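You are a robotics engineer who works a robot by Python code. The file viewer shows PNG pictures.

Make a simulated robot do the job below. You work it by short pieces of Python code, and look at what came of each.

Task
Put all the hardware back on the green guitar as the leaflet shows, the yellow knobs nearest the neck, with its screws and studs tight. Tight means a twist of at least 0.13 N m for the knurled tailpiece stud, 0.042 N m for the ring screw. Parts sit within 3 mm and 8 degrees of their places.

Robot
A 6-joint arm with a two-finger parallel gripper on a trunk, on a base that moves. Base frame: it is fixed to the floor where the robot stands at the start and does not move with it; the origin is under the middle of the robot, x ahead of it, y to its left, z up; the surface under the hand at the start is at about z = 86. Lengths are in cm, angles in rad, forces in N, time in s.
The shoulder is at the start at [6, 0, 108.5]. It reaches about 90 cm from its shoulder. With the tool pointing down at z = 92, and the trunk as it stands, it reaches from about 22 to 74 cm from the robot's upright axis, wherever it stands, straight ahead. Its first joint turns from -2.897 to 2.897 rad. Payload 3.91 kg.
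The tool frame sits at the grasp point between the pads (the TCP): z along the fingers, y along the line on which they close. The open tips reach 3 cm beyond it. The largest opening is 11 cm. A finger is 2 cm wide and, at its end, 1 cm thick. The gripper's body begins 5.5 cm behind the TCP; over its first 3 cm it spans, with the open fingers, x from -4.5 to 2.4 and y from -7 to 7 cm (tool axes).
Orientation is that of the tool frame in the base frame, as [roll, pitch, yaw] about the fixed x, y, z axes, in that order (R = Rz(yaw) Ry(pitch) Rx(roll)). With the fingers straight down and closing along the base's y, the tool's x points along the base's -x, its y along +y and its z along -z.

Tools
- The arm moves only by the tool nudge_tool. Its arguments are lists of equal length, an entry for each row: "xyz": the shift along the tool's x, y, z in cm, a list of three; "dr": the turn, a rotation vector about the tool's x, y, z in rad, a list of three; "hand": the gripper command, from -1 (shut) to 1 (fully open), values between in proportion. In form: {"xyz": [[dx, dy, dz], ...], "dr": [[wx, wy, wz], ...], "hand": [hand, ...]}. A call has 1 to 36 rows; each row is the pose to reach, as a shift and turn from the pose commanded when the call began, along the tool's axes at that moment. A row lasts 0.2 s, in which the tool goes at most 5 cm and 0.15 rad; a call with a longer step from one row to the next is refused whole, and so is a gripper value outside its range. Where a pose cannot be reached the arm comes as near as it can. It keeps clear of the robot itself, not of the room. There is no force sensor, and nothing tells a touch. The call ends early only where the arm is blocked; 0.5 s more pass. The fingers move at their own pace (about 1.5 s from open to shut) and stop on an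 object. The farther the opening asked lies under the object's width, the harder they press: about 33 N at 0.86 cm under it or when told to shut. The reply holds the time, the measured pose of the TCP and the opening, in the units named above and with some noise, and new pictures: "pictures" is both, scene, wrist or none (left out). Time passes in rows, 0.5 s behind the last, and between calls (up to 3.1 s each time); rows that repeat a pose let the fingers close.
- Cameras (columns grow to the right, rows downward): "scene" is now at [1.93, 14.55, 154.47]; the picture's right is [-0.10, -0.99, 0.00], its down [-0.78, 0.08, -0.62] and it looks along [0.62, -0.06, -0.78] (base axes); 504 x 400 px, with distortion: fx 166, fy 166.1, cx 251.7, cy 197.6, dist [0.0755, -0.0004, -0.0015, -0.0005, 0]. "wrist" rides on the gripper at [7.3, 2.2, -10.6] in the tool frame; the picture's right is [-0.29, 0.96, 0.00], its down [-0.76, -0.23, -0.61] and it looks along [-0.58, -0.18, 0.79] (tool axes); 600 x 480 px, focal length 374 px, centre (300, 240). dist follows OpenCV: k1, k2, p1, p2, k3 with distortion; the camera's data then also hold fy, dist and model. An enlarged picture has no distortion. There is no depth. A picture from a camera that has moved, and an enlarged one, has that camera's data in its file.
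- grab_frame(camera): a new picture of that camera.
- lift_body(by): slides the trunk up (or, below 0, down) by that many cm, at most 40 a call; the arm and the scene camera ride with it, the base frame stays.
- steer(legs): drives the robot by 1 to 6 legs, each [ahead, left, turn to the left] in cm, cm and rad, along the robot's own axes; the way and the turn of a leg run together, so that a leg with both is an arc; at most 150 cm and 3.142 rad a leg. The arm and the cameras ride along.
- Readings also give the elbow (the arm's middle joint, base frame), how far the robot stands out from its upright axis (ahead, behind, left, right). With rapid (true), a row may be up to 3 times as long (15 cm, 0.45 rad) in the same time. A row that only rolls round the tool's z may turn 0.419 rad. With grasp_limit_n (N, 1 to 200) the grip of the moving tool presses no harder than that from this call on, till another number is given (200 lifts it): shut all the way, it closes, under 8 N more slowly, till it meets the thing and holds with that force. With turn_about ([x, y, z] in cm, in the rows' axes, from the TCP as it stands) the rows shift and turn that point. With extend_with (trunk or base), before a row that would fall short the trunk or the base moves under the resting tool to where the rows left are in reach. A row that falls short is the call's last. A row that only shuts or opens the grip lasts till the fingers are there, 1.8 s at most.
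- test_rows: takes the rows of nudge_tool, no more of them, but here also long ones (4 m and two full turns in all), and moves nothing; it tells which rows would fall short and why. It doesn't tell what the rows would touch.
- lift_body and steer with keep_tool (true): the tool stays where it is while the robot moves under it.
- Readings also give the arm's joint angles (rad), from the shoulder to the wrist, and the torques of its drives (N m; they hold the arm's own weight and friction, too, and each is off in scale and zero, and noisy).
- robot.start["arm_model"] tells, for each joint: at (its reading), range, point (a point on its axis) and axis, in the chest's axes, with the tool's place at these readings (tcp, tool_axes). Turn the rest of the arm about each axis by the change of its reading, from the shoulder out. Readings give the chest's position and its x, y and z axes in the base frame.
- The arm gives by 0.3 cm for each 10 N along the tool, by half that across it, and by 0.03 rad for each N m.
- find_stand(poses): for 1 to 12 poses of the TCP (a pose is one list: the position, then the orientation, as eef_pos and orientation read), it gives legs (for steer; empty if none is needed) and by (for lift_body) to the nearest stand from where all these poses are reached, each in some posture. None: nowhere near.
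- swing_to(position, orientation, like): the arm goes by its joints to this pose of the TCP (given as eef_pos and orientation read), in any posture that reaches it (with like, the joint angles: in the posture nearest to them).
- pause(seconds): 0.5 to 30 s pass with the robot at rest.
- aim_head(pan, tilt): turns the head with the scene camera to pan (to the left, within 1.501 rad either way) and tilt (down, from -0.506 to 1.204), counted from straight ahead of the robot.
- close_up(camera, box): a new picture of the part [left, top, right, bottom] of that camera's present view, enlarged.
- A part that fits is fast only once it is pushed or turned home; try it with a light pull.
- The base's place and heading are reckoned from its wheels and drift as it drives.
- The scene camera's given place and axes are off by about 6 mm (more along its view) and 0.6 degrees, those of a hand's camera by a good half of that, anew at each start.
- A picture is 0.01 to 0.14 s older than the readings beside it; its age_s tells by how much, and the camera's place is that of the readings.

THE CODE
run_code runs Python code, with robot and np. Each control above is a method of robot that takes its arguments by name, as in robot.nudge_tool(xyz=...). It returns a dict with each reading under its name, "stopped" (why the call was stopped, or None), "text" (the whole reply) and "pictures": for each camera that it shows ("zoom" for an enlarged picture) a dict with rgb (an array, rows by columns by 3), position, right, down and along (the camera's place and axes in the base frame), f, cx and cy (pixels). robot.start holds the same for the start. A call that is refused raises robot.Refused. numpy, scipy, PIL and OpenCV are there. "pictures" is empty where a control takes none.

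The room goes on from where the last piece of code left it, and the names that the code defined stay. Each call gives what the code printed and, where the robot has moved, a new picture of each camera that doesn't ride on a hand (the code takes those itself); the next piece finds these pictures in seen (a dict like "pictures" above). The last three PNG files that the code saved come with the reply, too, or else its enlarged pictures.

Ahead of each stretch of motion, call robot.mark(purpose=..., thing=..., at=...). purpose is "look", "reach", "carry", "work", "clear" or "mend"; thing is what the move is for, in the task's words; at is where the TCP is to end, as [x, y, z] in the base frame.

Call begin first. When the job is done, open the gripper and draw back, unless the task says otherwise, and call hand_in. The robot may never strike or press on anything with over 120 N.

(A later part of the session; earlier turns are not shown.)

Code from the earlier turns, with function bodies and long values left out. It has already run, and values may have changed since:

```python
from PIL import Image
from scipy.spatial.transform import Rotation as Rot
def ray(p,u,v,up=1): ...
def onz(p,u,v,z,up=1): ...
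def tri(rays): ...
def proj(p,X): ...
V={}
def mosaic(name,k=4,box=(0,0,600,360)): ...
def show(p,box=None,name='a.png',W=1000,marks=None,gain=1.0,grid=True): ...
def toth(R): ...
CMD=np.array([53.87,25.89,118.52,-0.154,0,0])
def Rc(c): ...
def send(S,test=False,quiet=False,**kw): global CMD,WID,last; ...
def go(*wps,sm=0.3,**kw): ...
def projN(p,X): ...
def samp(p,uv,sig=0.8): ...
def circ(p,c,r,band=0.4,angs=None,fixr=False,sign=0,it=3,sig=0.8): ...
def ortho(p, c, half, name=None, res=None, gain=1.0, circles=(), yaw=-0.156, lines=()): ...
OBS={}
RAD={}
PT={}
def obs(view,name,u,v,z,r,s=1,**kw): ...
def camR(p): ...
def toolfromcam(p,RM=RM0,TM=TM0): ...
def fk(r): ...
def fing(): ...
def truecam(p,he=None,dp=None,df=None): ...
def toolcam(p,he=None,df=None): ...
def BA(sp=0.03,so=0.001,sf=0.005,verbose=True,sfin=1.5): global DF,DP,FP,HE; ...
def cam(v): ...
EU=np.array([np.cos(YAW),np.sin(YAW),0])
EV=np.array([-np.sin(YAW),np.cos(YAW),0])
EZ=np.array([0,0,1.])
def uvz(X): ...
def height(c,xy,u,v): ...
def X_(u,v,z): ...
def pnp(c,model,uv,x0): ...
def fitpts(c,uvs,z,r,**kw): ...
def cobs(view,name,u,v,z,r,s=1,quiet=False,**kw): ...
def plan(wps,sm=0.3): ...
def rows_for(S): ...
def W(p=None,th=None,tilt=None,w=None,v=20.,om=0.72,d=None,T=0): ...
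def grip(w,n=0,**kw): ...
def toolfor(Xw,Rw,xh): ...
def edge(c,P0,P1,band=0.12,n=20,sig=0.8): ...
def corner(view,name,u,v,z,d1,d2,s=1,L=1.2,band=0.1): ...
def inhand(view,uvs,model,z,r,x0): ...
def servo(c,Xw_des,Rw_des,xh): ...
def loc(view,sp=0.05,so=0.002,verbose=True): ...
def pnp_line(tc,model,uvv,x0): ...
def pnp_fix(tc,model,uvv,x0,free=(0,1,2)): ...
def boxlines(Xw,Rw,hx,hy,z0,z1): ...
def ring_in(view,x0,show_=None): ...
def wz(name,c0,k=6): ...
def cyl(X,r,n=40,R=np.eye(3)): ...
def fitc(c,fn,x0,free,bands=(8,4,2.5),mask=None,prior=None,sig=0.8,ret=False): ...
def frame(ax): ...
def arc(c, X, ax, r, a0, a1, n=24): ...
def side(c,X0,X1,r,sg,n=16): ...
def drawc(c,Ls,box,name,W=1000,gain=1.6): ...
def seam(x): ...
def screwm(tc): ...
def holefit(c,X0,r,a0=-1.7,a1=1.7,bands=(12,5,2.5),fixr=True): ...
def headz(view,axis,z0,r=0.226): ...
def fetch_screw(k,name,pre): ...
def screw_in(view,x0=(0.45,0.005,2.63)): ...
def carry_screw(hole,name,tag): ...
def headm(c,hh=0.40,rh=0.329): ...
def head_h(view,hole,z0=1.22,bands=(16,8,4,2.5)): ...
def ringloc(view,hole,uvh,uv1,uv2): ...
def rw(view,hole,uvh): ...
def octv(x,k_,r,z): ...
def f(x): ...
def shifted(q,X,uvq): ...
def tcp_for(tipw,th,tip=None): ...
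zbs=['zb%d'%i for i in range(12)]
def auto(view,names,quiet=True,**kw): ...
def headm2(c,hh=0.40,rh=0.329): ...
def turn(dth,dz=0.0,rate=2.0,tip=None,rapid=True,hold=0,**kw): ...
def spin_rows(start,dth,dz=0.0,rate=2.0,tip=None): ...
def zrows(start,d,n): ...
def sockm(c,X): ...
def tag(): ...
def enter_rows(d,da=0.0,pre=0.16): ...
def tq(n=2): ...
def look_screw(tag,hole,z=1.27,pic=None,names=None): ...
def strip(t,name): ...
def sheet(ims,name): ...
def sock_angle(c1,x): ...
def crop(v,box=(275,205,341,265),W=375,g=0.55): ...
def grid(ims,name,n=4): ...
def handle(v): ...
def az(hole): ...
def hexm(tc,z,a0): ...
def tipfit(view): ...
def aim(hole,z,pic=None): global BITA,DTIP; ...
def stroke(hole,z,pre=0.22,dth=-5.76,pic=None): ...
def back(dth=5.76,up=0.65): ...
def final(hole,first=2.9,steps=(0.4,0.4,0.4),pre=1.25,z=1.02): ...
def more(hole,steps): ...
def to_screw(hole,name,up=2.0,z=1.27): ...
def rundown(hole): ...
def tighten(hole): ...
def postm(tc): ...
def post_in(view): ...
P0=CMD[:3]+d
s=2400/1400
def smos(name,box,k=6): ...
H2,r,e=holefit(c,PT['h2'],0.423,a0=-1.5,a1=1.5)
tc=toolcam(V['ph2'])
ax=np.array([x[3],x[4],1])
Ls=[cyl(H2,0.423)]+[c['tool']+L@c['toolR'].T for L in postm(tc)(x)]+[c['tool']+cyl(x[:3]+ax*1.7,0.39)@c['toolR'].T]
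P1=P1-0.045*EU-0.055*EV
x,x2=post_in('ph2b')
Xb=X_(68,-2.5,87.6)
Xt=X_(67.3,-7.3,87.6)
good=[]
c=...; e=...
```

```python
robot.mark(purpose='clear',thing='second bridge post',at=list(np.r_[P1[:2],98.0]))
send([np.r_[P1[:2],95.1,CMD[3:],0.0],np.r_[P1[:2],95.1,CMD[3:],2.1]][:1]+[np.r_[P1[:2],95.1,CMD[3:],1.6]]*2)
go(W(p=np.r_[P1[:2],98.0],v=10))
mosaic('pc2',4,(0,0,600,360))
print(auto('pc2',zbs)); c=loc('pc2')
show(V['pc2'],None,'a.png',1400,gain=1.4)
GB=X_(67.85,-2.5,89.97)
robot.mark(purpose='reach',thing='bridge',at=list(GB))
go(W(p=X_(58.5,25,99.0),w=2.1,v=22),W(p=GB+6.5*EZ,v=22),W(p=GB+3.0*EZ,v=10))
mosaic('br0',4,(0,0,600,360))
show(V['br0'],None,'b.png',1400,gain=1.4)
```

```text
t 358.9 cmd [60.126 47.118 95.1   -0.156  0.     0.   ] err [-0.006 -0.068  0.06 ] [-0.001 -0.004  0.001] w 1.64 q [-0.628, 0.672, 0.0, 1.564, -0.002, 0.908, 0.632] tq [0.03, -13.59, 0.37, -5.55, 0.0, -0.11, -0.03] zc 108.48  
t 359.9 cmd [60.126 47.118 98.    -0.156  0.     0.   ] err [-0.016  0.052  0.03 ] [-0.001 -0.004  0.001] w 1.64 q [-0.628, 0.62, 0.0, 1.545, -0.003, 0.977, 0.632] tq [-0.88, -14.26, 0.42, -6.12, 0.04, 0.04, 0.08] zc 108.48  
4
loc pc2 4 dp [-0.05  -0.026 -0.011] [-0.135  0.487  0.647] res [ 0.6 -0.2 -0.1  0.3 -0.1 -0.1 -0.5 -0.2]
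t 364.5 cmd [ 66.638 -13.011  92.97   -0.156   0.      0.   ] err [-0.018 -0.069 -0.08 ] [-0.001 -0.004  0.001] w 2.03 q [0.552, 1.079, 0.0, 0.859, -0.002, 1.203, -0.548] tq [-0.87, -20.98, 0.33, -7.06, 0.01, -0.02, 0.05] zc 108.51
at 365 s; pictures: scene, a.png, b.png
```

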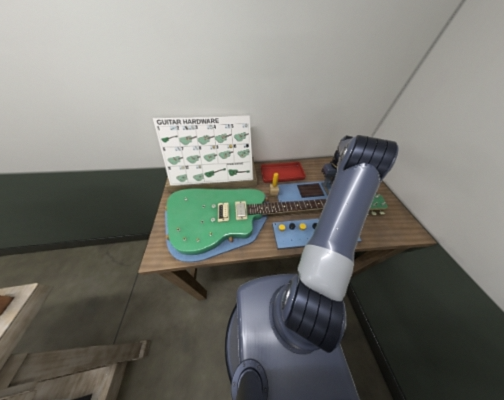

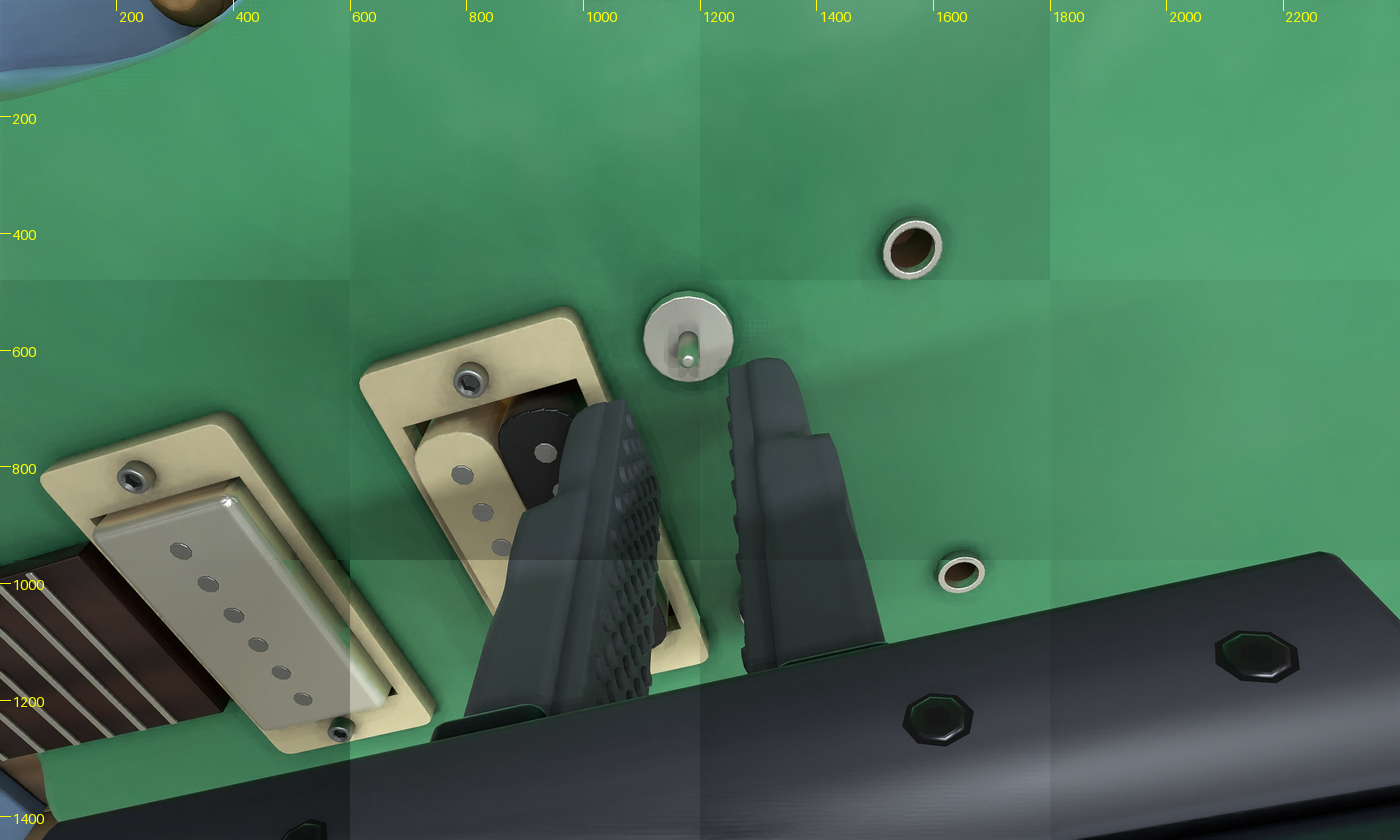

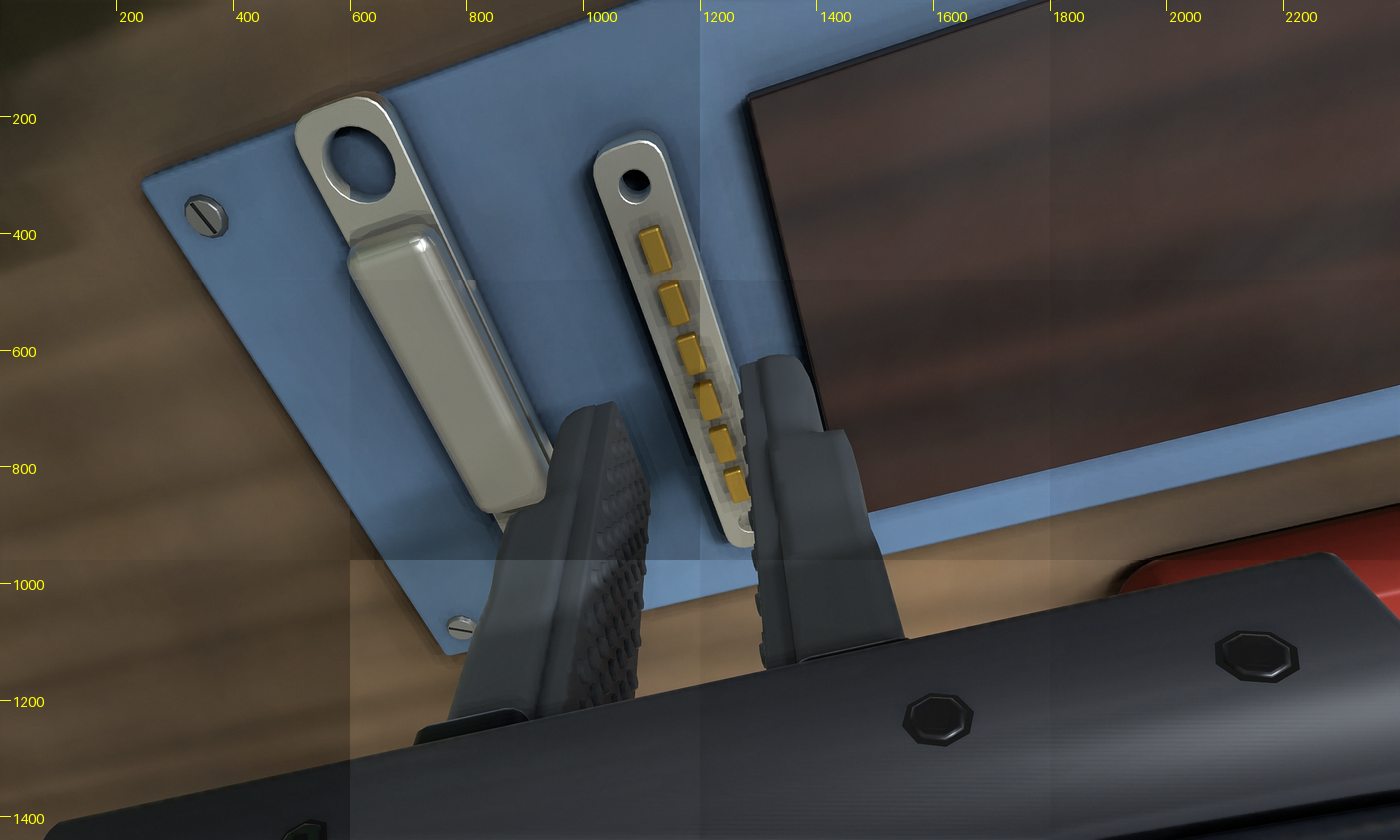

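```python
def T3(obs):
    r=tri([ray(cam(k),*uv) for k,uv in obs]); 
    X=r[0] if isinstance(r,tuple) else r
    return X,[np.round(proj(cam(k),X)-np.array(uv),1) for k,uv in obs]
print([(k,uvz(PT[k])) for k in PT if k.startswith('ms')])
c=cam('br0')
cobs('br0','bh2',635,186,87.6,0.28,s=s,band=0.25)
for k in ('W','F','X'):
    for nm,X in (('bh2',X_(64.08,-2.6,87.5)),('bh1',X_(71.5,-2.47,87.5))):
        u=proj(cam(k),X); H_,W_=np.asarray(V[k]['rgb']).shape[:2]
        if 20<u[0]<W_-20 and 20<u[1]<H_-20 and not (k=='X'): cobs(k,nm,u[0],u[1],87.5,0.28,band=0.35)
for nm in ('bh2','bh1'):
    X,res=T3([(k[0],OBS[k]) for k in OBS if k[1]==nm]); print(nm,uvz(X),res)
cobs('br0','th2',359,164,87.6,0.63,s=s,band=0.2)
for nm,X in (('th2',X_(62.38,-7.0,87.5)),('th1',X_(70.53,-6.98,87.5))):
    u=proj(cam('F'),X); cobs('F',nm,u[0],u[1],87.5,0.63,band=0.2)
X,res=T3([(k[0],OBS[k]) for k in OBS if k[1]=='th2']); print('th2',uvz(X),res)
ortho(c,X_(67.5,-4.5,87.6),(6,6.5),'a.png',gain=1.4,res=0.012)
print(uvz(c['tool']),toth(c['toolR']))
```

```text
[('ms1', array([62.431, 22.677, 86.855])), ('ms2', array([ 62.496, -10.555,  86.73 ])), ('ms3', array([73.06 , 22.678, 86.798]))]
br0 bh2 [64.069 -2.649 87.6  ] 0.273 0.0015
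W bh2 [64.053 -2.593 87.5  ] 0.288 0.003
W bh1 [71.467 -2.474 87.5  ] 0.275 0.0013
F bh2 [64.103 -2.653 87.5  ] 0.274 0.0031
F bh1 [71.515 -2.513 87.5  ] 0.272 0.0035
bh2 [64.071 -2.624 87.584] [array([ 2.5, -1. ]), array([-0.2, -1.5]), array([-0.7,  0.1])]
bh1 [71.463 -2.48  87.565] [array([-0.8,  0.7]), array([-0.3, -0.4])]
br0 th2 [62.401 -7.036 87.6  ] 0.611 0.0019
F th2 [62.366 -6.986 87.5  ] 0.614 0.0033
F th1 [70.502 -6.968 87.5  ] 0.615 0.004
th2 [62.453 -7.181 87.229] [array([1.3, 0.6]), array([-0.6, -0.3])]
[67.74 -2.7  92.9 ] [-0.158 -0.003  0.002]
at 365 s; pictures: a.png
```

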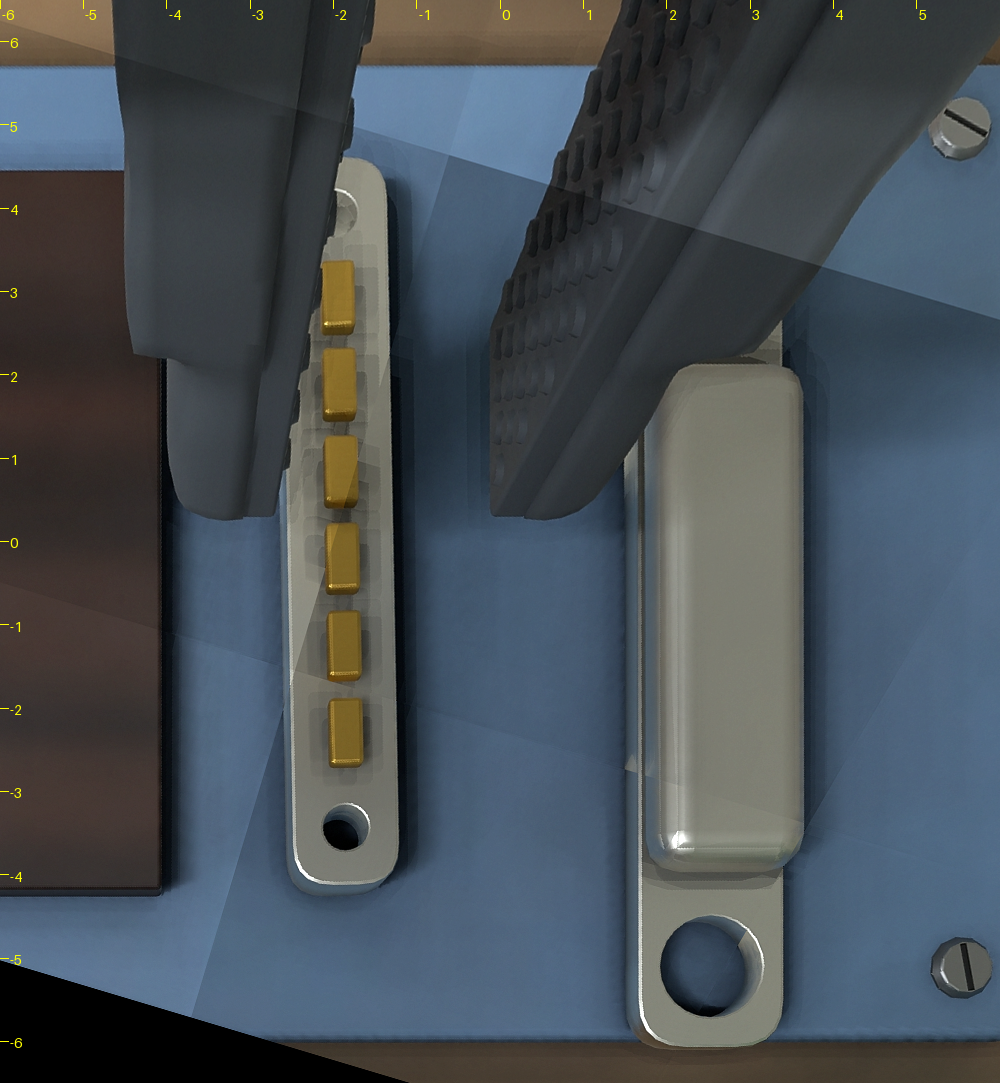

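```python
GB=CMD[:3]+0.03*EU+0.10*EV; GB[2]=89.92
go(W(p=GB+1.4*EZ,th=-0.136,w=1.75,v=5),W(p=GB,v=4))
p=mosaic('br1',4,(150,0,450,360))
show(p,None,'a.png',900,gain=1.4)
```

```text
t 365.8 cmd [ 66.683 -12.917  89.92   -0.136   0.      0.   ] err [-0.093 -0.123 -0.02 ] [-0.005 -0.001  0.004] w 1.77 q [0.55, 1.122, 0.0, 0.871, -0.003, 1.148, -0.56] tq [-0.37, -21.22, 0.4, -6.6, 0.04, -0.05, -0.02] zc 108.51
at 366 s; pictures: scene, a.png
```

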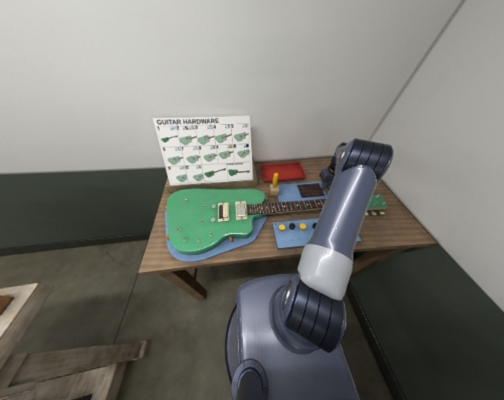

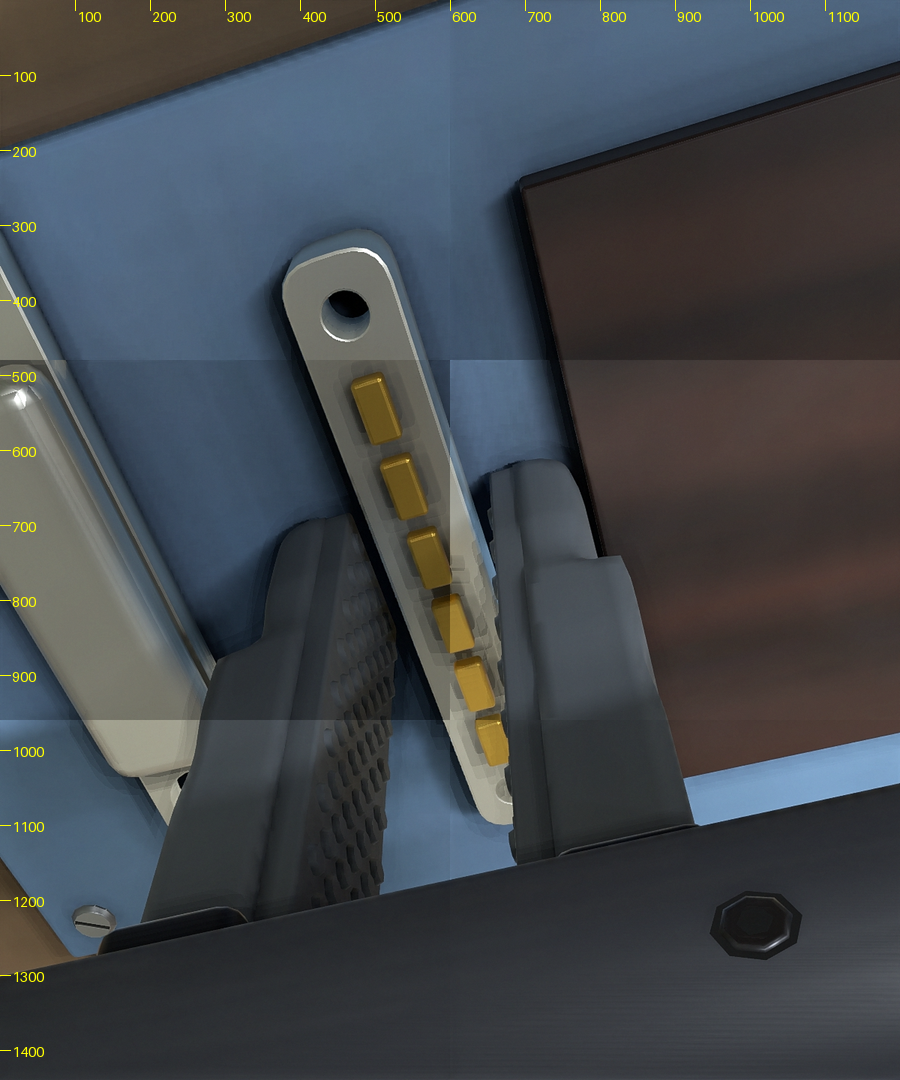

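```python
grip(0.0,1,grasp_limit_n=25)
robot.mark(purpose='carry',thing='bridge',at=list(X_(55.3,55.85,96.5)))
go(W(p=GB+3.0*EZ,v=8))
p=mosaic('br2',4,(150,0,450,360))
def toolcirc(view,u,v,z,r,band=0.25,**kw):
    tc=toolcam(V[view]); X,rr,e=circ(tc,onz(tc,u,v,z),r,band=band,**kw); return X,rr,e
for k in ('br1','br2'): print(k,toolcirc(k,460,420,2.3,0.274))
show(p,None,'a.png',900,gain=1.4)
```

```text
t 366.8 cmd [ 66.683 -12.917  89.92   -0.136   0.      0.   ] err [-0.093 -0.073  0.   ] [ 0.002 -0.002  0.004] w 1.21 q [0.55, 1.122, 0.0, 0.871, -0.003, 1.15, -0.567] tq [-0.85, -20.87, 0.28, -7.27, 0.06, 0.07, 0.0] zc 108.51  
t 368.1 cmd [ 66.683 -12.917  92.92   -0.136   0.      0.   ] err [-0.083 -0.053  0.01 ] [ 0.002 -0.002  0.004] w 1.21 q [0.548, 1.077, 0.0, 0.86, -0.003, 1.206, -0.567] tq [-0.95, -20.62, 0.19, -7.57, 0.04, 0.07, 0.05] zc 108.51  
br1 (array([ 3.613, -0.024,  2.3  ]), np.float64(0.28206384249579325), 0.005427134993743624)
br2 (array([3.633, 0.018, 2.3  ]), np.float64(0.2830468347586815), 0.0038617267067526046)
at 368 s; pictures: scene, a.png
```

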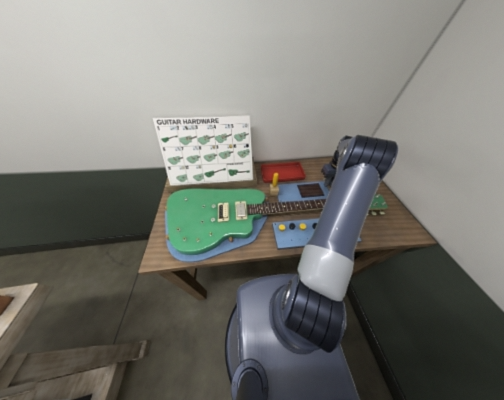

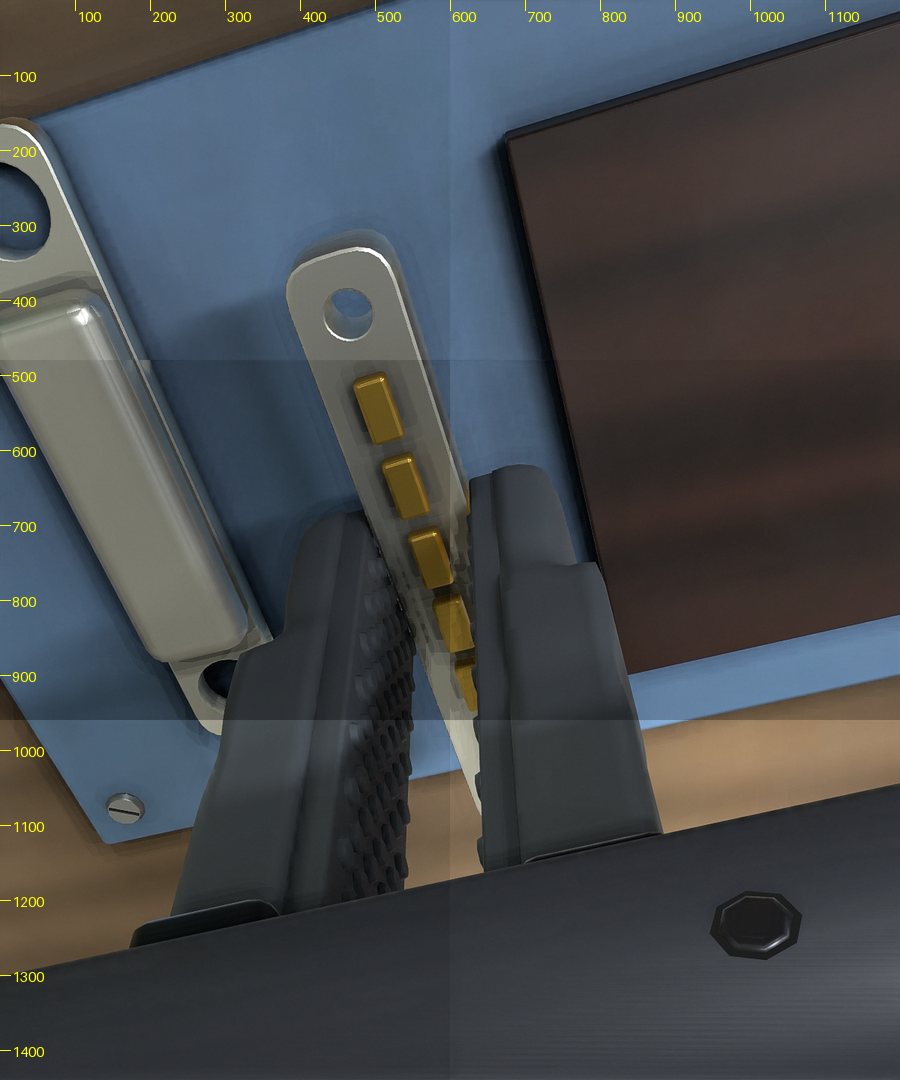

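```python
tc=toolcam(V['br2'])
def seg(a,b,n=20): return np.array(a,float)+np.linspace(0,1,n)[:,None]*(np.array(b,float)-np.array(a,float))
def brm(x):
    R=Rot.from_rotvec(x[3:6]).as_matrix(); hw=x[6]; hh=x[7]
    T=lambda P:np.asarray(P)@R.T+x[:3]
    a=np.linspace(0,2*np.pi,40); a2=np.linspace(np.pi*0.75,np.pi*1.45,14)
    return [T(np.c_[3.7+0.278*np.cos(a),0.278*np.sin(a),0*a]),T(seg([3.7,-hw,0],[1.0,-hw,0])),T(seg([-1.8,-hw,0],[-3.2,-hw,0])),T(seg([3.7,hw,0],[1.3,hw,0])),T(seg([4.36,-0.15,0],[4.36,0.15,0],6)),T(np.c_[3.7+0.278*np.cos(a2),0.278*np.sin(a2),0*a2+hh])]
x,e=fitc(tc,brm,[-0.07,0.0,2.3,0,0,0,0.64,0.9],[0,1,5,6,7],bands=(5,3,2)); print(x,e); XB=x.copy()
drawc(tc,brm(x),(330,280,730,1100),'a.png',W=600)
for k,n,(u,v) in (('pc1','p1',(685,336)),('pc2','p2',(688,339))):
    c=cam(k); X,r,e=circ(c,onz(c,u*s,v*s,92.06),0.895,band=0.1); PT['wh'+n[1]]=X; RAD['wh'+n[1]]=0.895; OBS[(k,'wh'+n[1])]=proj(c,X)
    Xt,r2,e2=circ(c,X+1.03*EZ,0.09,band=0.6); print(k,uvz(X),r,e,uvz(Xt),r2,e2)
ims=[]
for k,n in (('pc1','wh1'),('pc2','wh2')):
    c=cam(k); u=proj(c,PT[n]); drawc(c,[cyl(PT[n],0.895),cyl(PT[n],0.22),cyl(PT[n]+1.03*EZ,0.1)],(u[0]-100,u[1]-100,u[0]+100,u[1]+100),'c.png',W=600); ims.append(Image.open('c.png').copy())
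S=Image.new('RGB',(1200,600)); S.paste(ims[0],(0,0)); S.paste(ims[1],(600,0)); S.save('c.png')
```

```text
[-0.065  0.02   2.3    0.     0.    -0.     0.635  0.769] 0.20832931268689184
pc1 [58.905 55.822 92.06 ] 0.8953946644387207 0.003458882013876785 [58.902 55.838 93.09 ] 0.12481779892392611 0.004977978979527309
pc2 [51.519 55.812 92.06 ] 0.8952155614060876 0.0022527210760758002 [51.526 55.796 93.09 ] 0.1050577978442616 0.005161679910595923
at 368 s; pictures: a.png, c.png
```

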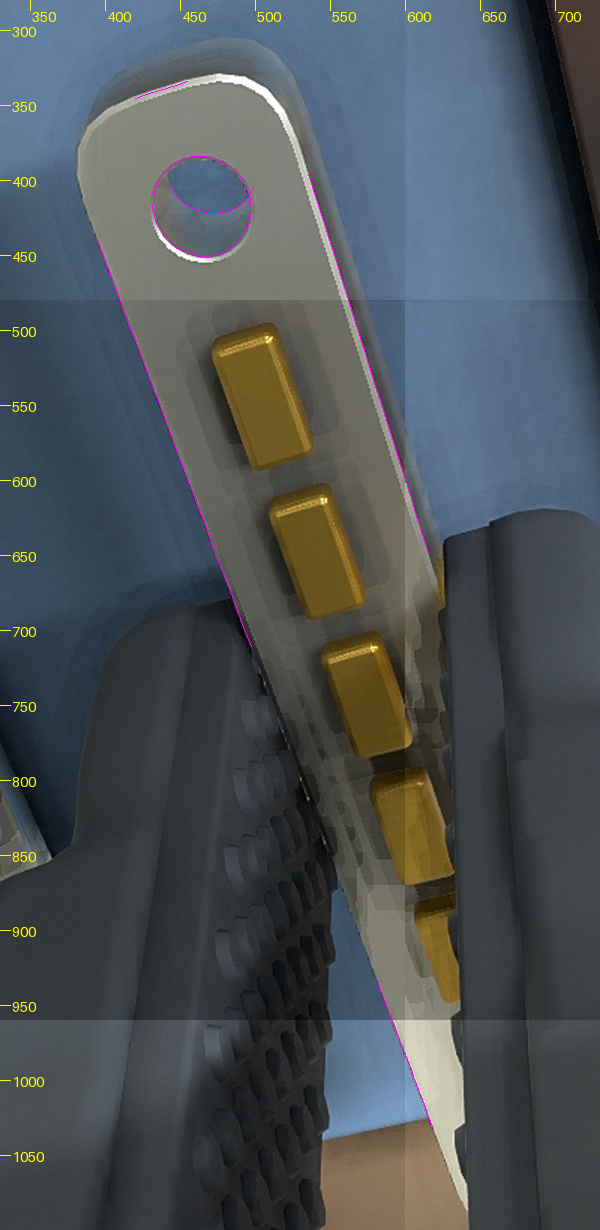

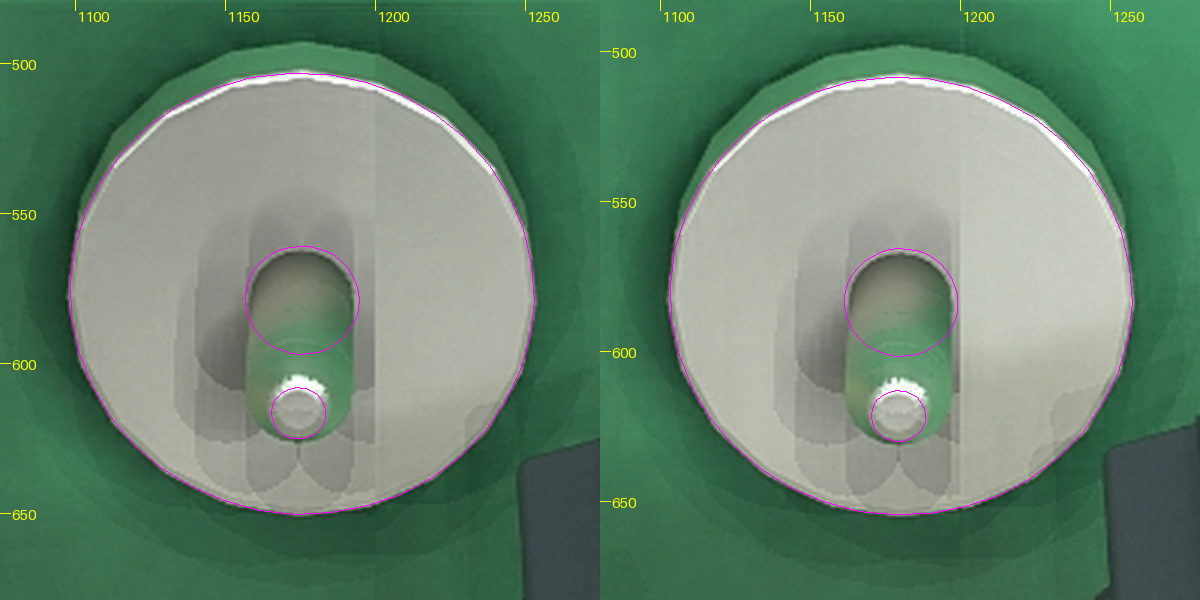

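```python
PB=X_(55.21,55.91,96.55)
robot.mark(purpose='carry',thing='bridge',at=list(PB-1.4*EZ))
go(W(p=X_(65.5,2,98.0),v=15),W(p=X_(58.0,25,99.0),th=-0.156,v=22),W(p=PB+2.2*EZ-3*EV,v=22),W(p=PB+1.0*EZ,v=12),W(p=PB,v=5))
mosaic('br3',4,(0,0,600,360))
print(auto('br3',zbs)); c=loc('br3'); print(uvz(c['tool']),toth(c['toolR']))
tc=toolcam(V['br3'])
x,e=fitc(tc,brm,XB,[0,1,5],bands=(4,2)); print(x,e)
show(V['br3'],None,'a.png',1400,gain=1.4)
Ls=[c['tool']+L@c['toolR'].T for L in brm(x)]+[cyl(PT['wh2'],0.895),cyl(PT['wh2']+1.03*EZ,0.1)]
drawc(c,Ls,(940,230,1220,510),'b.png')
for sg in (1,-1): print(uvz(c['tool']+c['toolR']@(x[:3]+Rot.from_rotvec(x[3:6]).apply([3.7*sg,0,0.78]))))
```

```text
t 373.1 cmd [63.226 46.653 96.55  -0.156  0.     0.   ] err [-0.036  0.117  0.01 ] [ 0.005  0.    -0.001] w 1.21 q [-0.59, 0.698, 0.0, 1.461, 0.0, 0.983, 0.586] tq [-0.17, -15.17, 0.43, -6.6, -0.02, 0.11, 0.01] zc 108.59  
10
loc br3 10 dp [-0.102  0.06   0.067] [-2.471 -0.285  0.986] res [-0.6  0.7 -0.3  0.4 -0.1  0.4  0.2  0.2  0.3  0.4 -0.2  0.6  0.4 -0.5  0.5 -0.9  0.4 -1.3 -0.6 -0.2]
[55.053 55.809 96.504] [-0.152 -0.002 -0.   ]
[-0.071  0.013  2.3    0.     0.     0.001  0.635  0.769] 0.335452486662233
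[51.426 55.804 93.423]
[58.826 55.827 93.426]
at 373 s; pictures: scene, a.png, b.png
```

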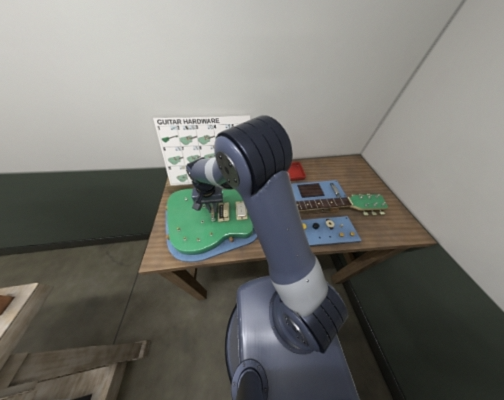

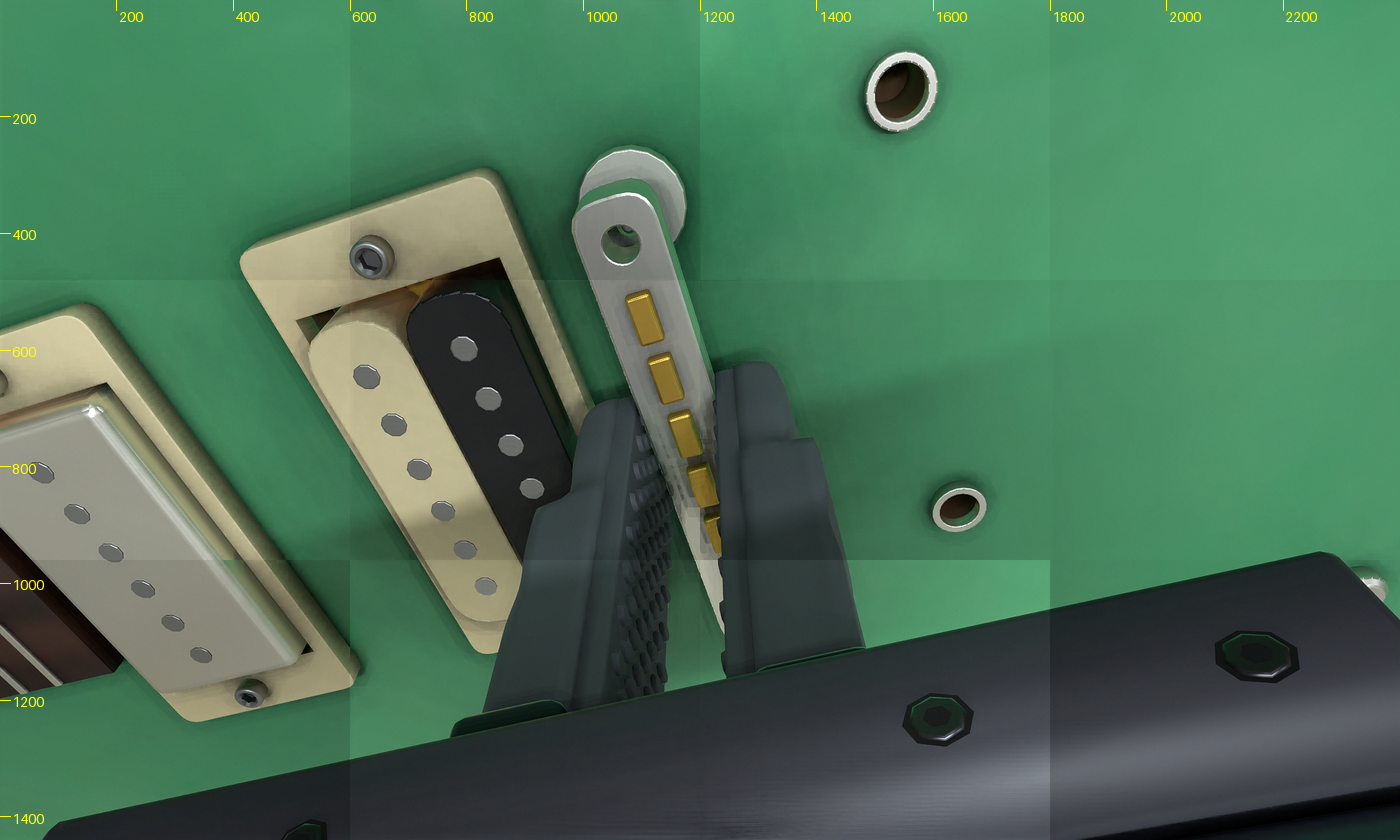

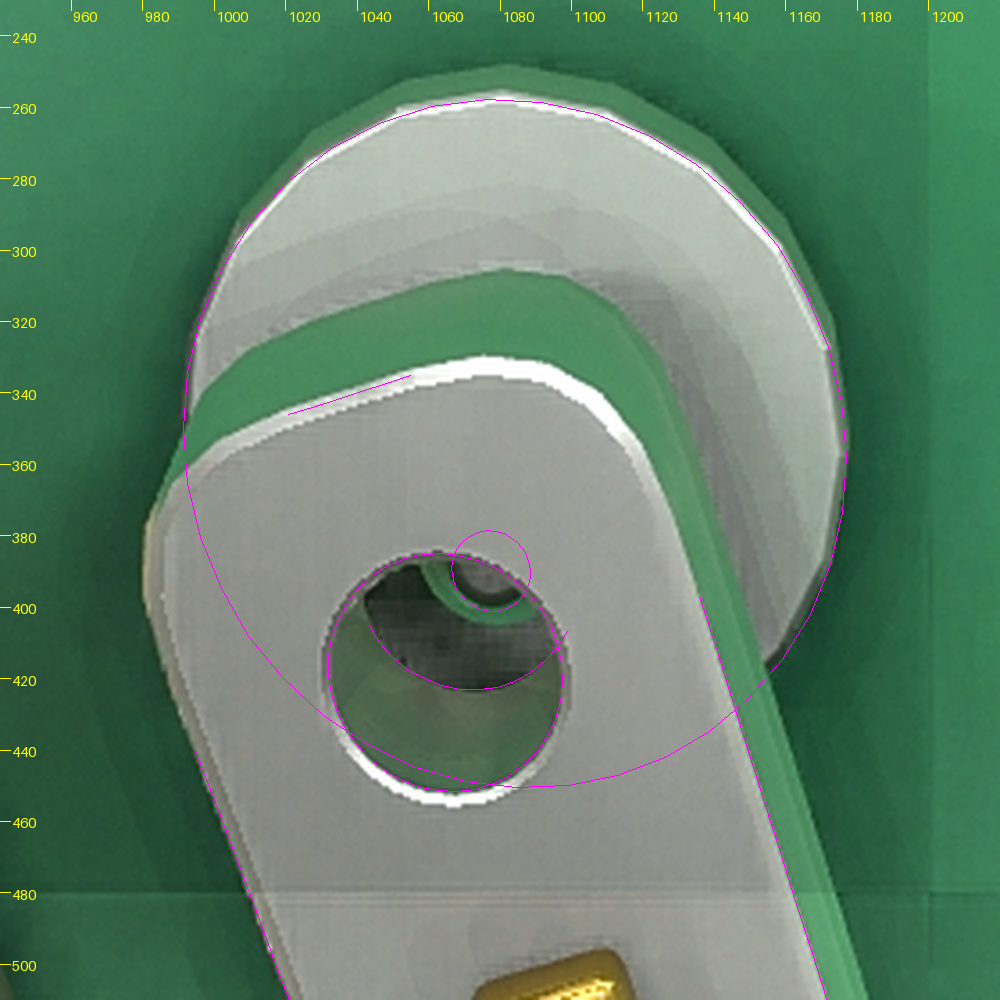

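```python
PB=PB+0.07*EU
go(W(p=PB-0.25*EZ,v=2),W(p=PB-1.52*EZ,v=2))
mosaic('br4',4,(0,0,600,360))
print(auto('br4',zbs)); c=loc('br4'); print(uvz(c['tool']),toth(c['toolR']))
tc=toolcam(V['br4'])
x,e=fitc(tc,brm,XB,[0,1,5],bands=(4,2)); print(x,e)
show(V['br4'],None,'a.png',1400,gain=1.4)
Ls=[c['tool']+L@c['toolR'].T for L in brm(x)]+[cyl(PT['wh2'],0.895),cyl(PT['wh2']+1.03*EZ,0.1)]
drawc(c,Ls,(940,260,1220,540),'b.png')
for sg in (1,-1): print(uvz(c['tool']+c['toolR']@(x[:3]+Rot.from_rotvec(x[3:6]).apply([3.7*sg,0,0.78]))))
```

```text
t 374.5 cmd [63.295 46.642 95.03  -0.156  0.     0.   ] err [ 0.015 -0.052  0.24 ] [0.003 0.001 0.003] w 1.21 q [-0.586, 0.726, 0.0, 1.463, 0.002, 0.956, 0.583] tq [-0.09, -12.2, 0.22, -4.74, -0.02, -0.27, -0.03] zc 108.61  
10
loc br4 10 dp [ 0.049  0.073 -0.089] [-1.    -0.337  1.573] res [-0.6  0.2 -0.4  0.2 -0.2  0.4  0.4  0.1  0.6  0.6  0.4  1.   0.1 -0.8  0.3 -1.   0.2 -1.2 -0.6  0.2]
[55.165 55.791 95.279] [-0.152 -0.001  0.003]
[-0.069  0.013  2.3    0.     0.     0.001  0.635  0.769] 0.38859321926420254
[51.525 55.787 92.209]
[58.925 55.811 92.189]
at 375 s; pictures: scene, a.png, b.png
```

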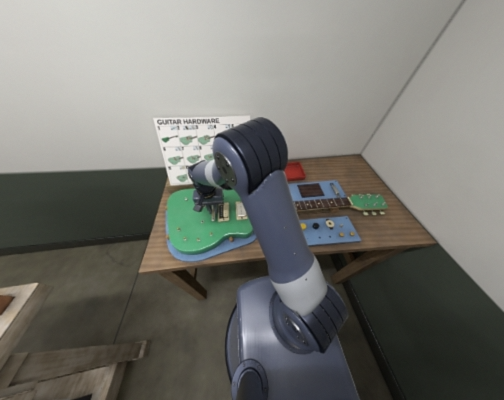

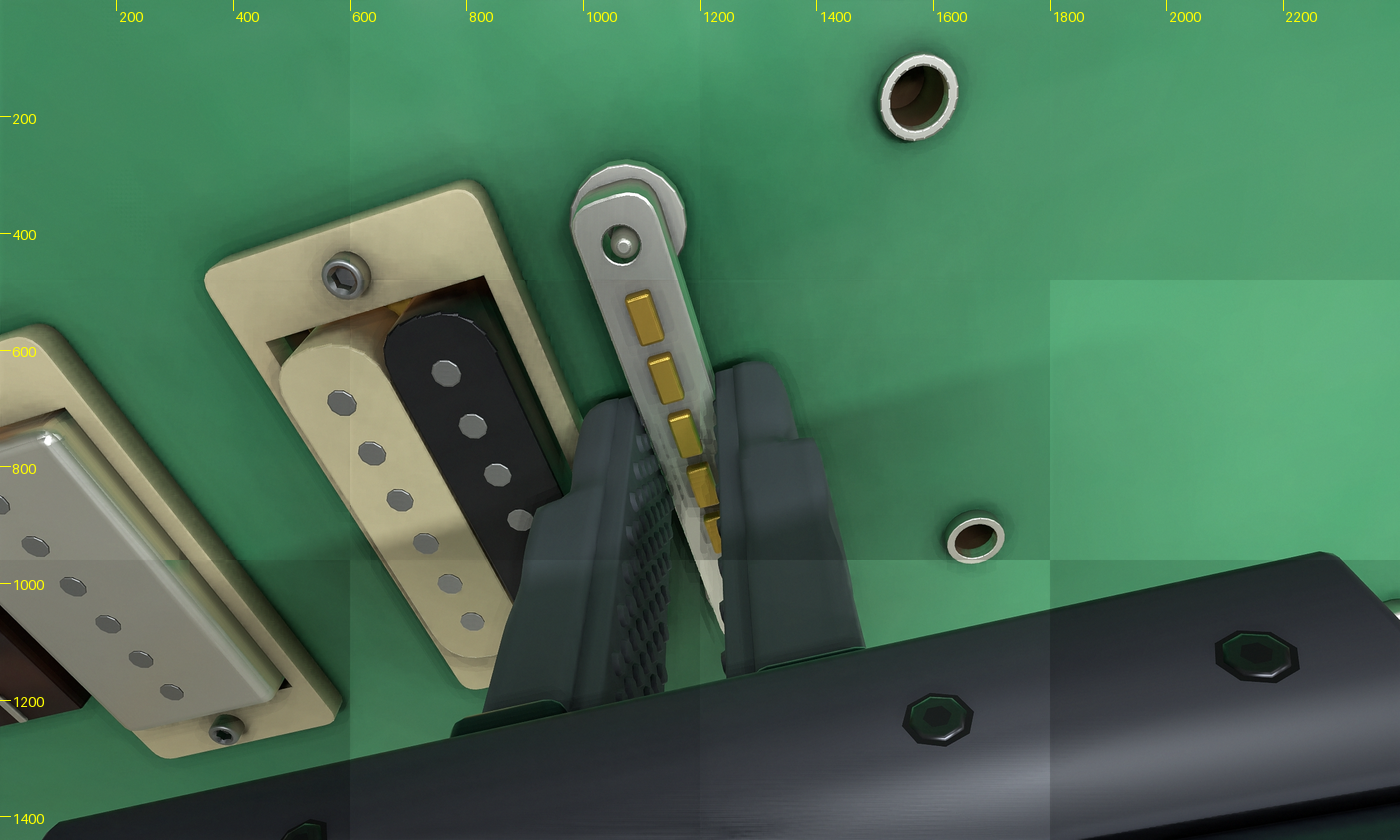

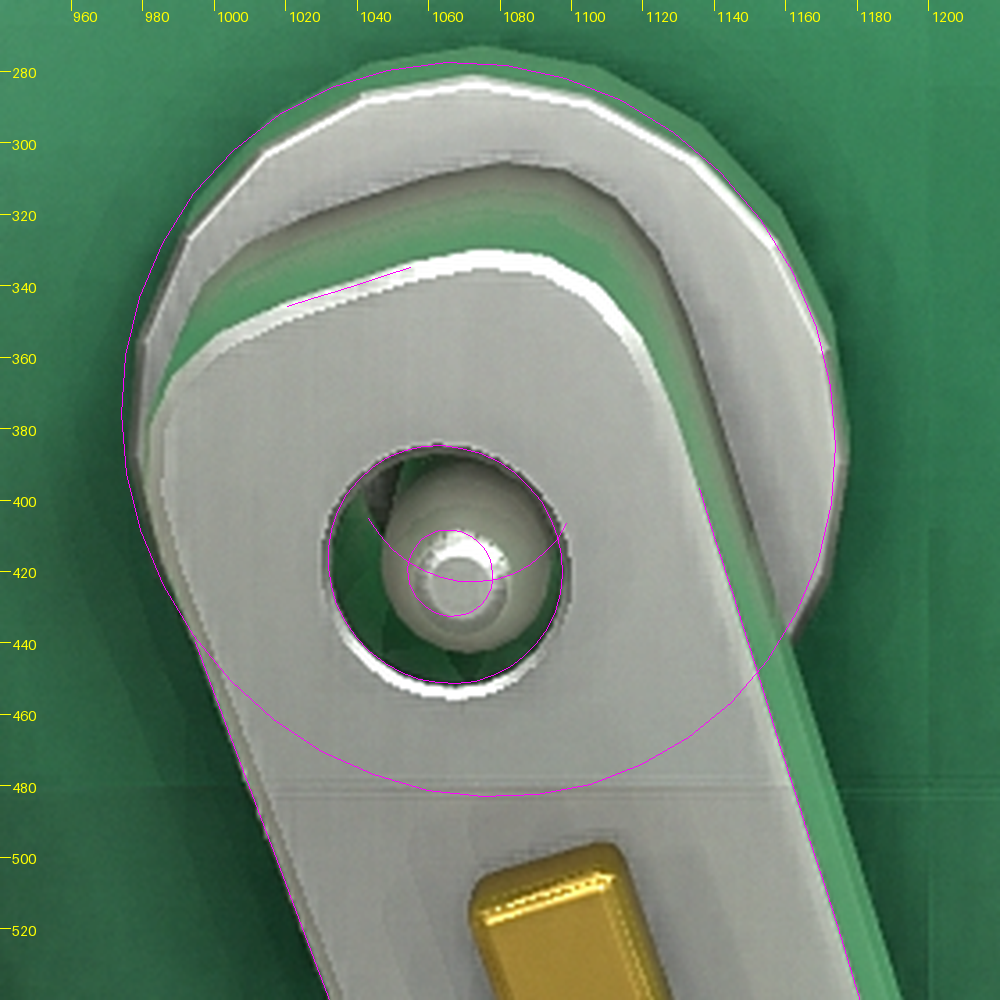

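```python
robot.mark(purpose='clear',thing='bridge',at=list(np.r_[PB[:2],98.0]))
send([np.r_[PB[:2],95.2,CMD[3:],0.0]]+[np.r_[PB[:2],95.2,CMD[3:],2.0]]*2)
go(W(p=np.r_[PB[:2],98.2],v=10))
mosaic('br5',4,(0,0,600,360))
print(auto('br5',zbs)); c=loc('br5')
show(V['br5'],None,'a.png',1400,gain=1.4)
GT=X_(66.6,-7.0,89.95)
robot.mark(purpose='reach',thing='tailpiece',at=list(GT))
go(W(p=X_(59.0,25,99.0),w=3.0,v=22),W(p=GT+6.8*EZ,v=22),W(p=GT+3.2*EZ,v=10))
mosaic('tp0',4,(0,0,600,360))
show(V['tp0'],None,'b.png',1400,gain=1.4)
```

```text
t 375.4 cmd [63.295 46.642 95.2   -0.156  0.     0.   ] err [0.045 0.058 0.   ] [-0.005 -0.001  0.004] w 1.99 q [-0.586, 0.728, 0.0, 1.461, 0.002, 0.956, 0.592] tq [0.4, -15.24, 0.36, -5.45, -0.28, -0.07, -0.01] zc 108.59  
t 376.4 cmd [63.295 46.642 98.2   -0.156  0.     0.   ] err [-0.025 -0.012  0.06 ] [-0.005 -0.001  0.004] w 1.99 q [-0.586, 0.675, 0.0, 1.442, 0.002, 1.026, 0.592] tq [-0.23, -15.36, 0.29, -6.74, 0.03, 0.11, -0.02] zc 108.59  
10
loc br5 10 dp [-0.123  0.028  0.042] [-1.83   0.357  1.046] res [-0.8  0.3 -0.2  0.2 -0.   0.4  0.1  0.6  0.2  0.4 -0.1  0.6  0.3 -0.5  0.5 -0.8  0.3 -1.3 -0.5 -0.4]
t 380.9 cmd [ 64.704 -17.263  93.15   -0.156   0.      0.   ] err [-0.034 -0.037  0.09 ] [-0.004 -0.001  0.004] w 2.99 q [0.621, 1.119, 0.0, 0.77, -0.003, 1.255, -0.614] tq [-0.86, -21.52, 0.21, -7.25, -0.03, 0.02, 0.07] zc 108.58
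at 381 s; pictures: scene, a.png, b.png
```

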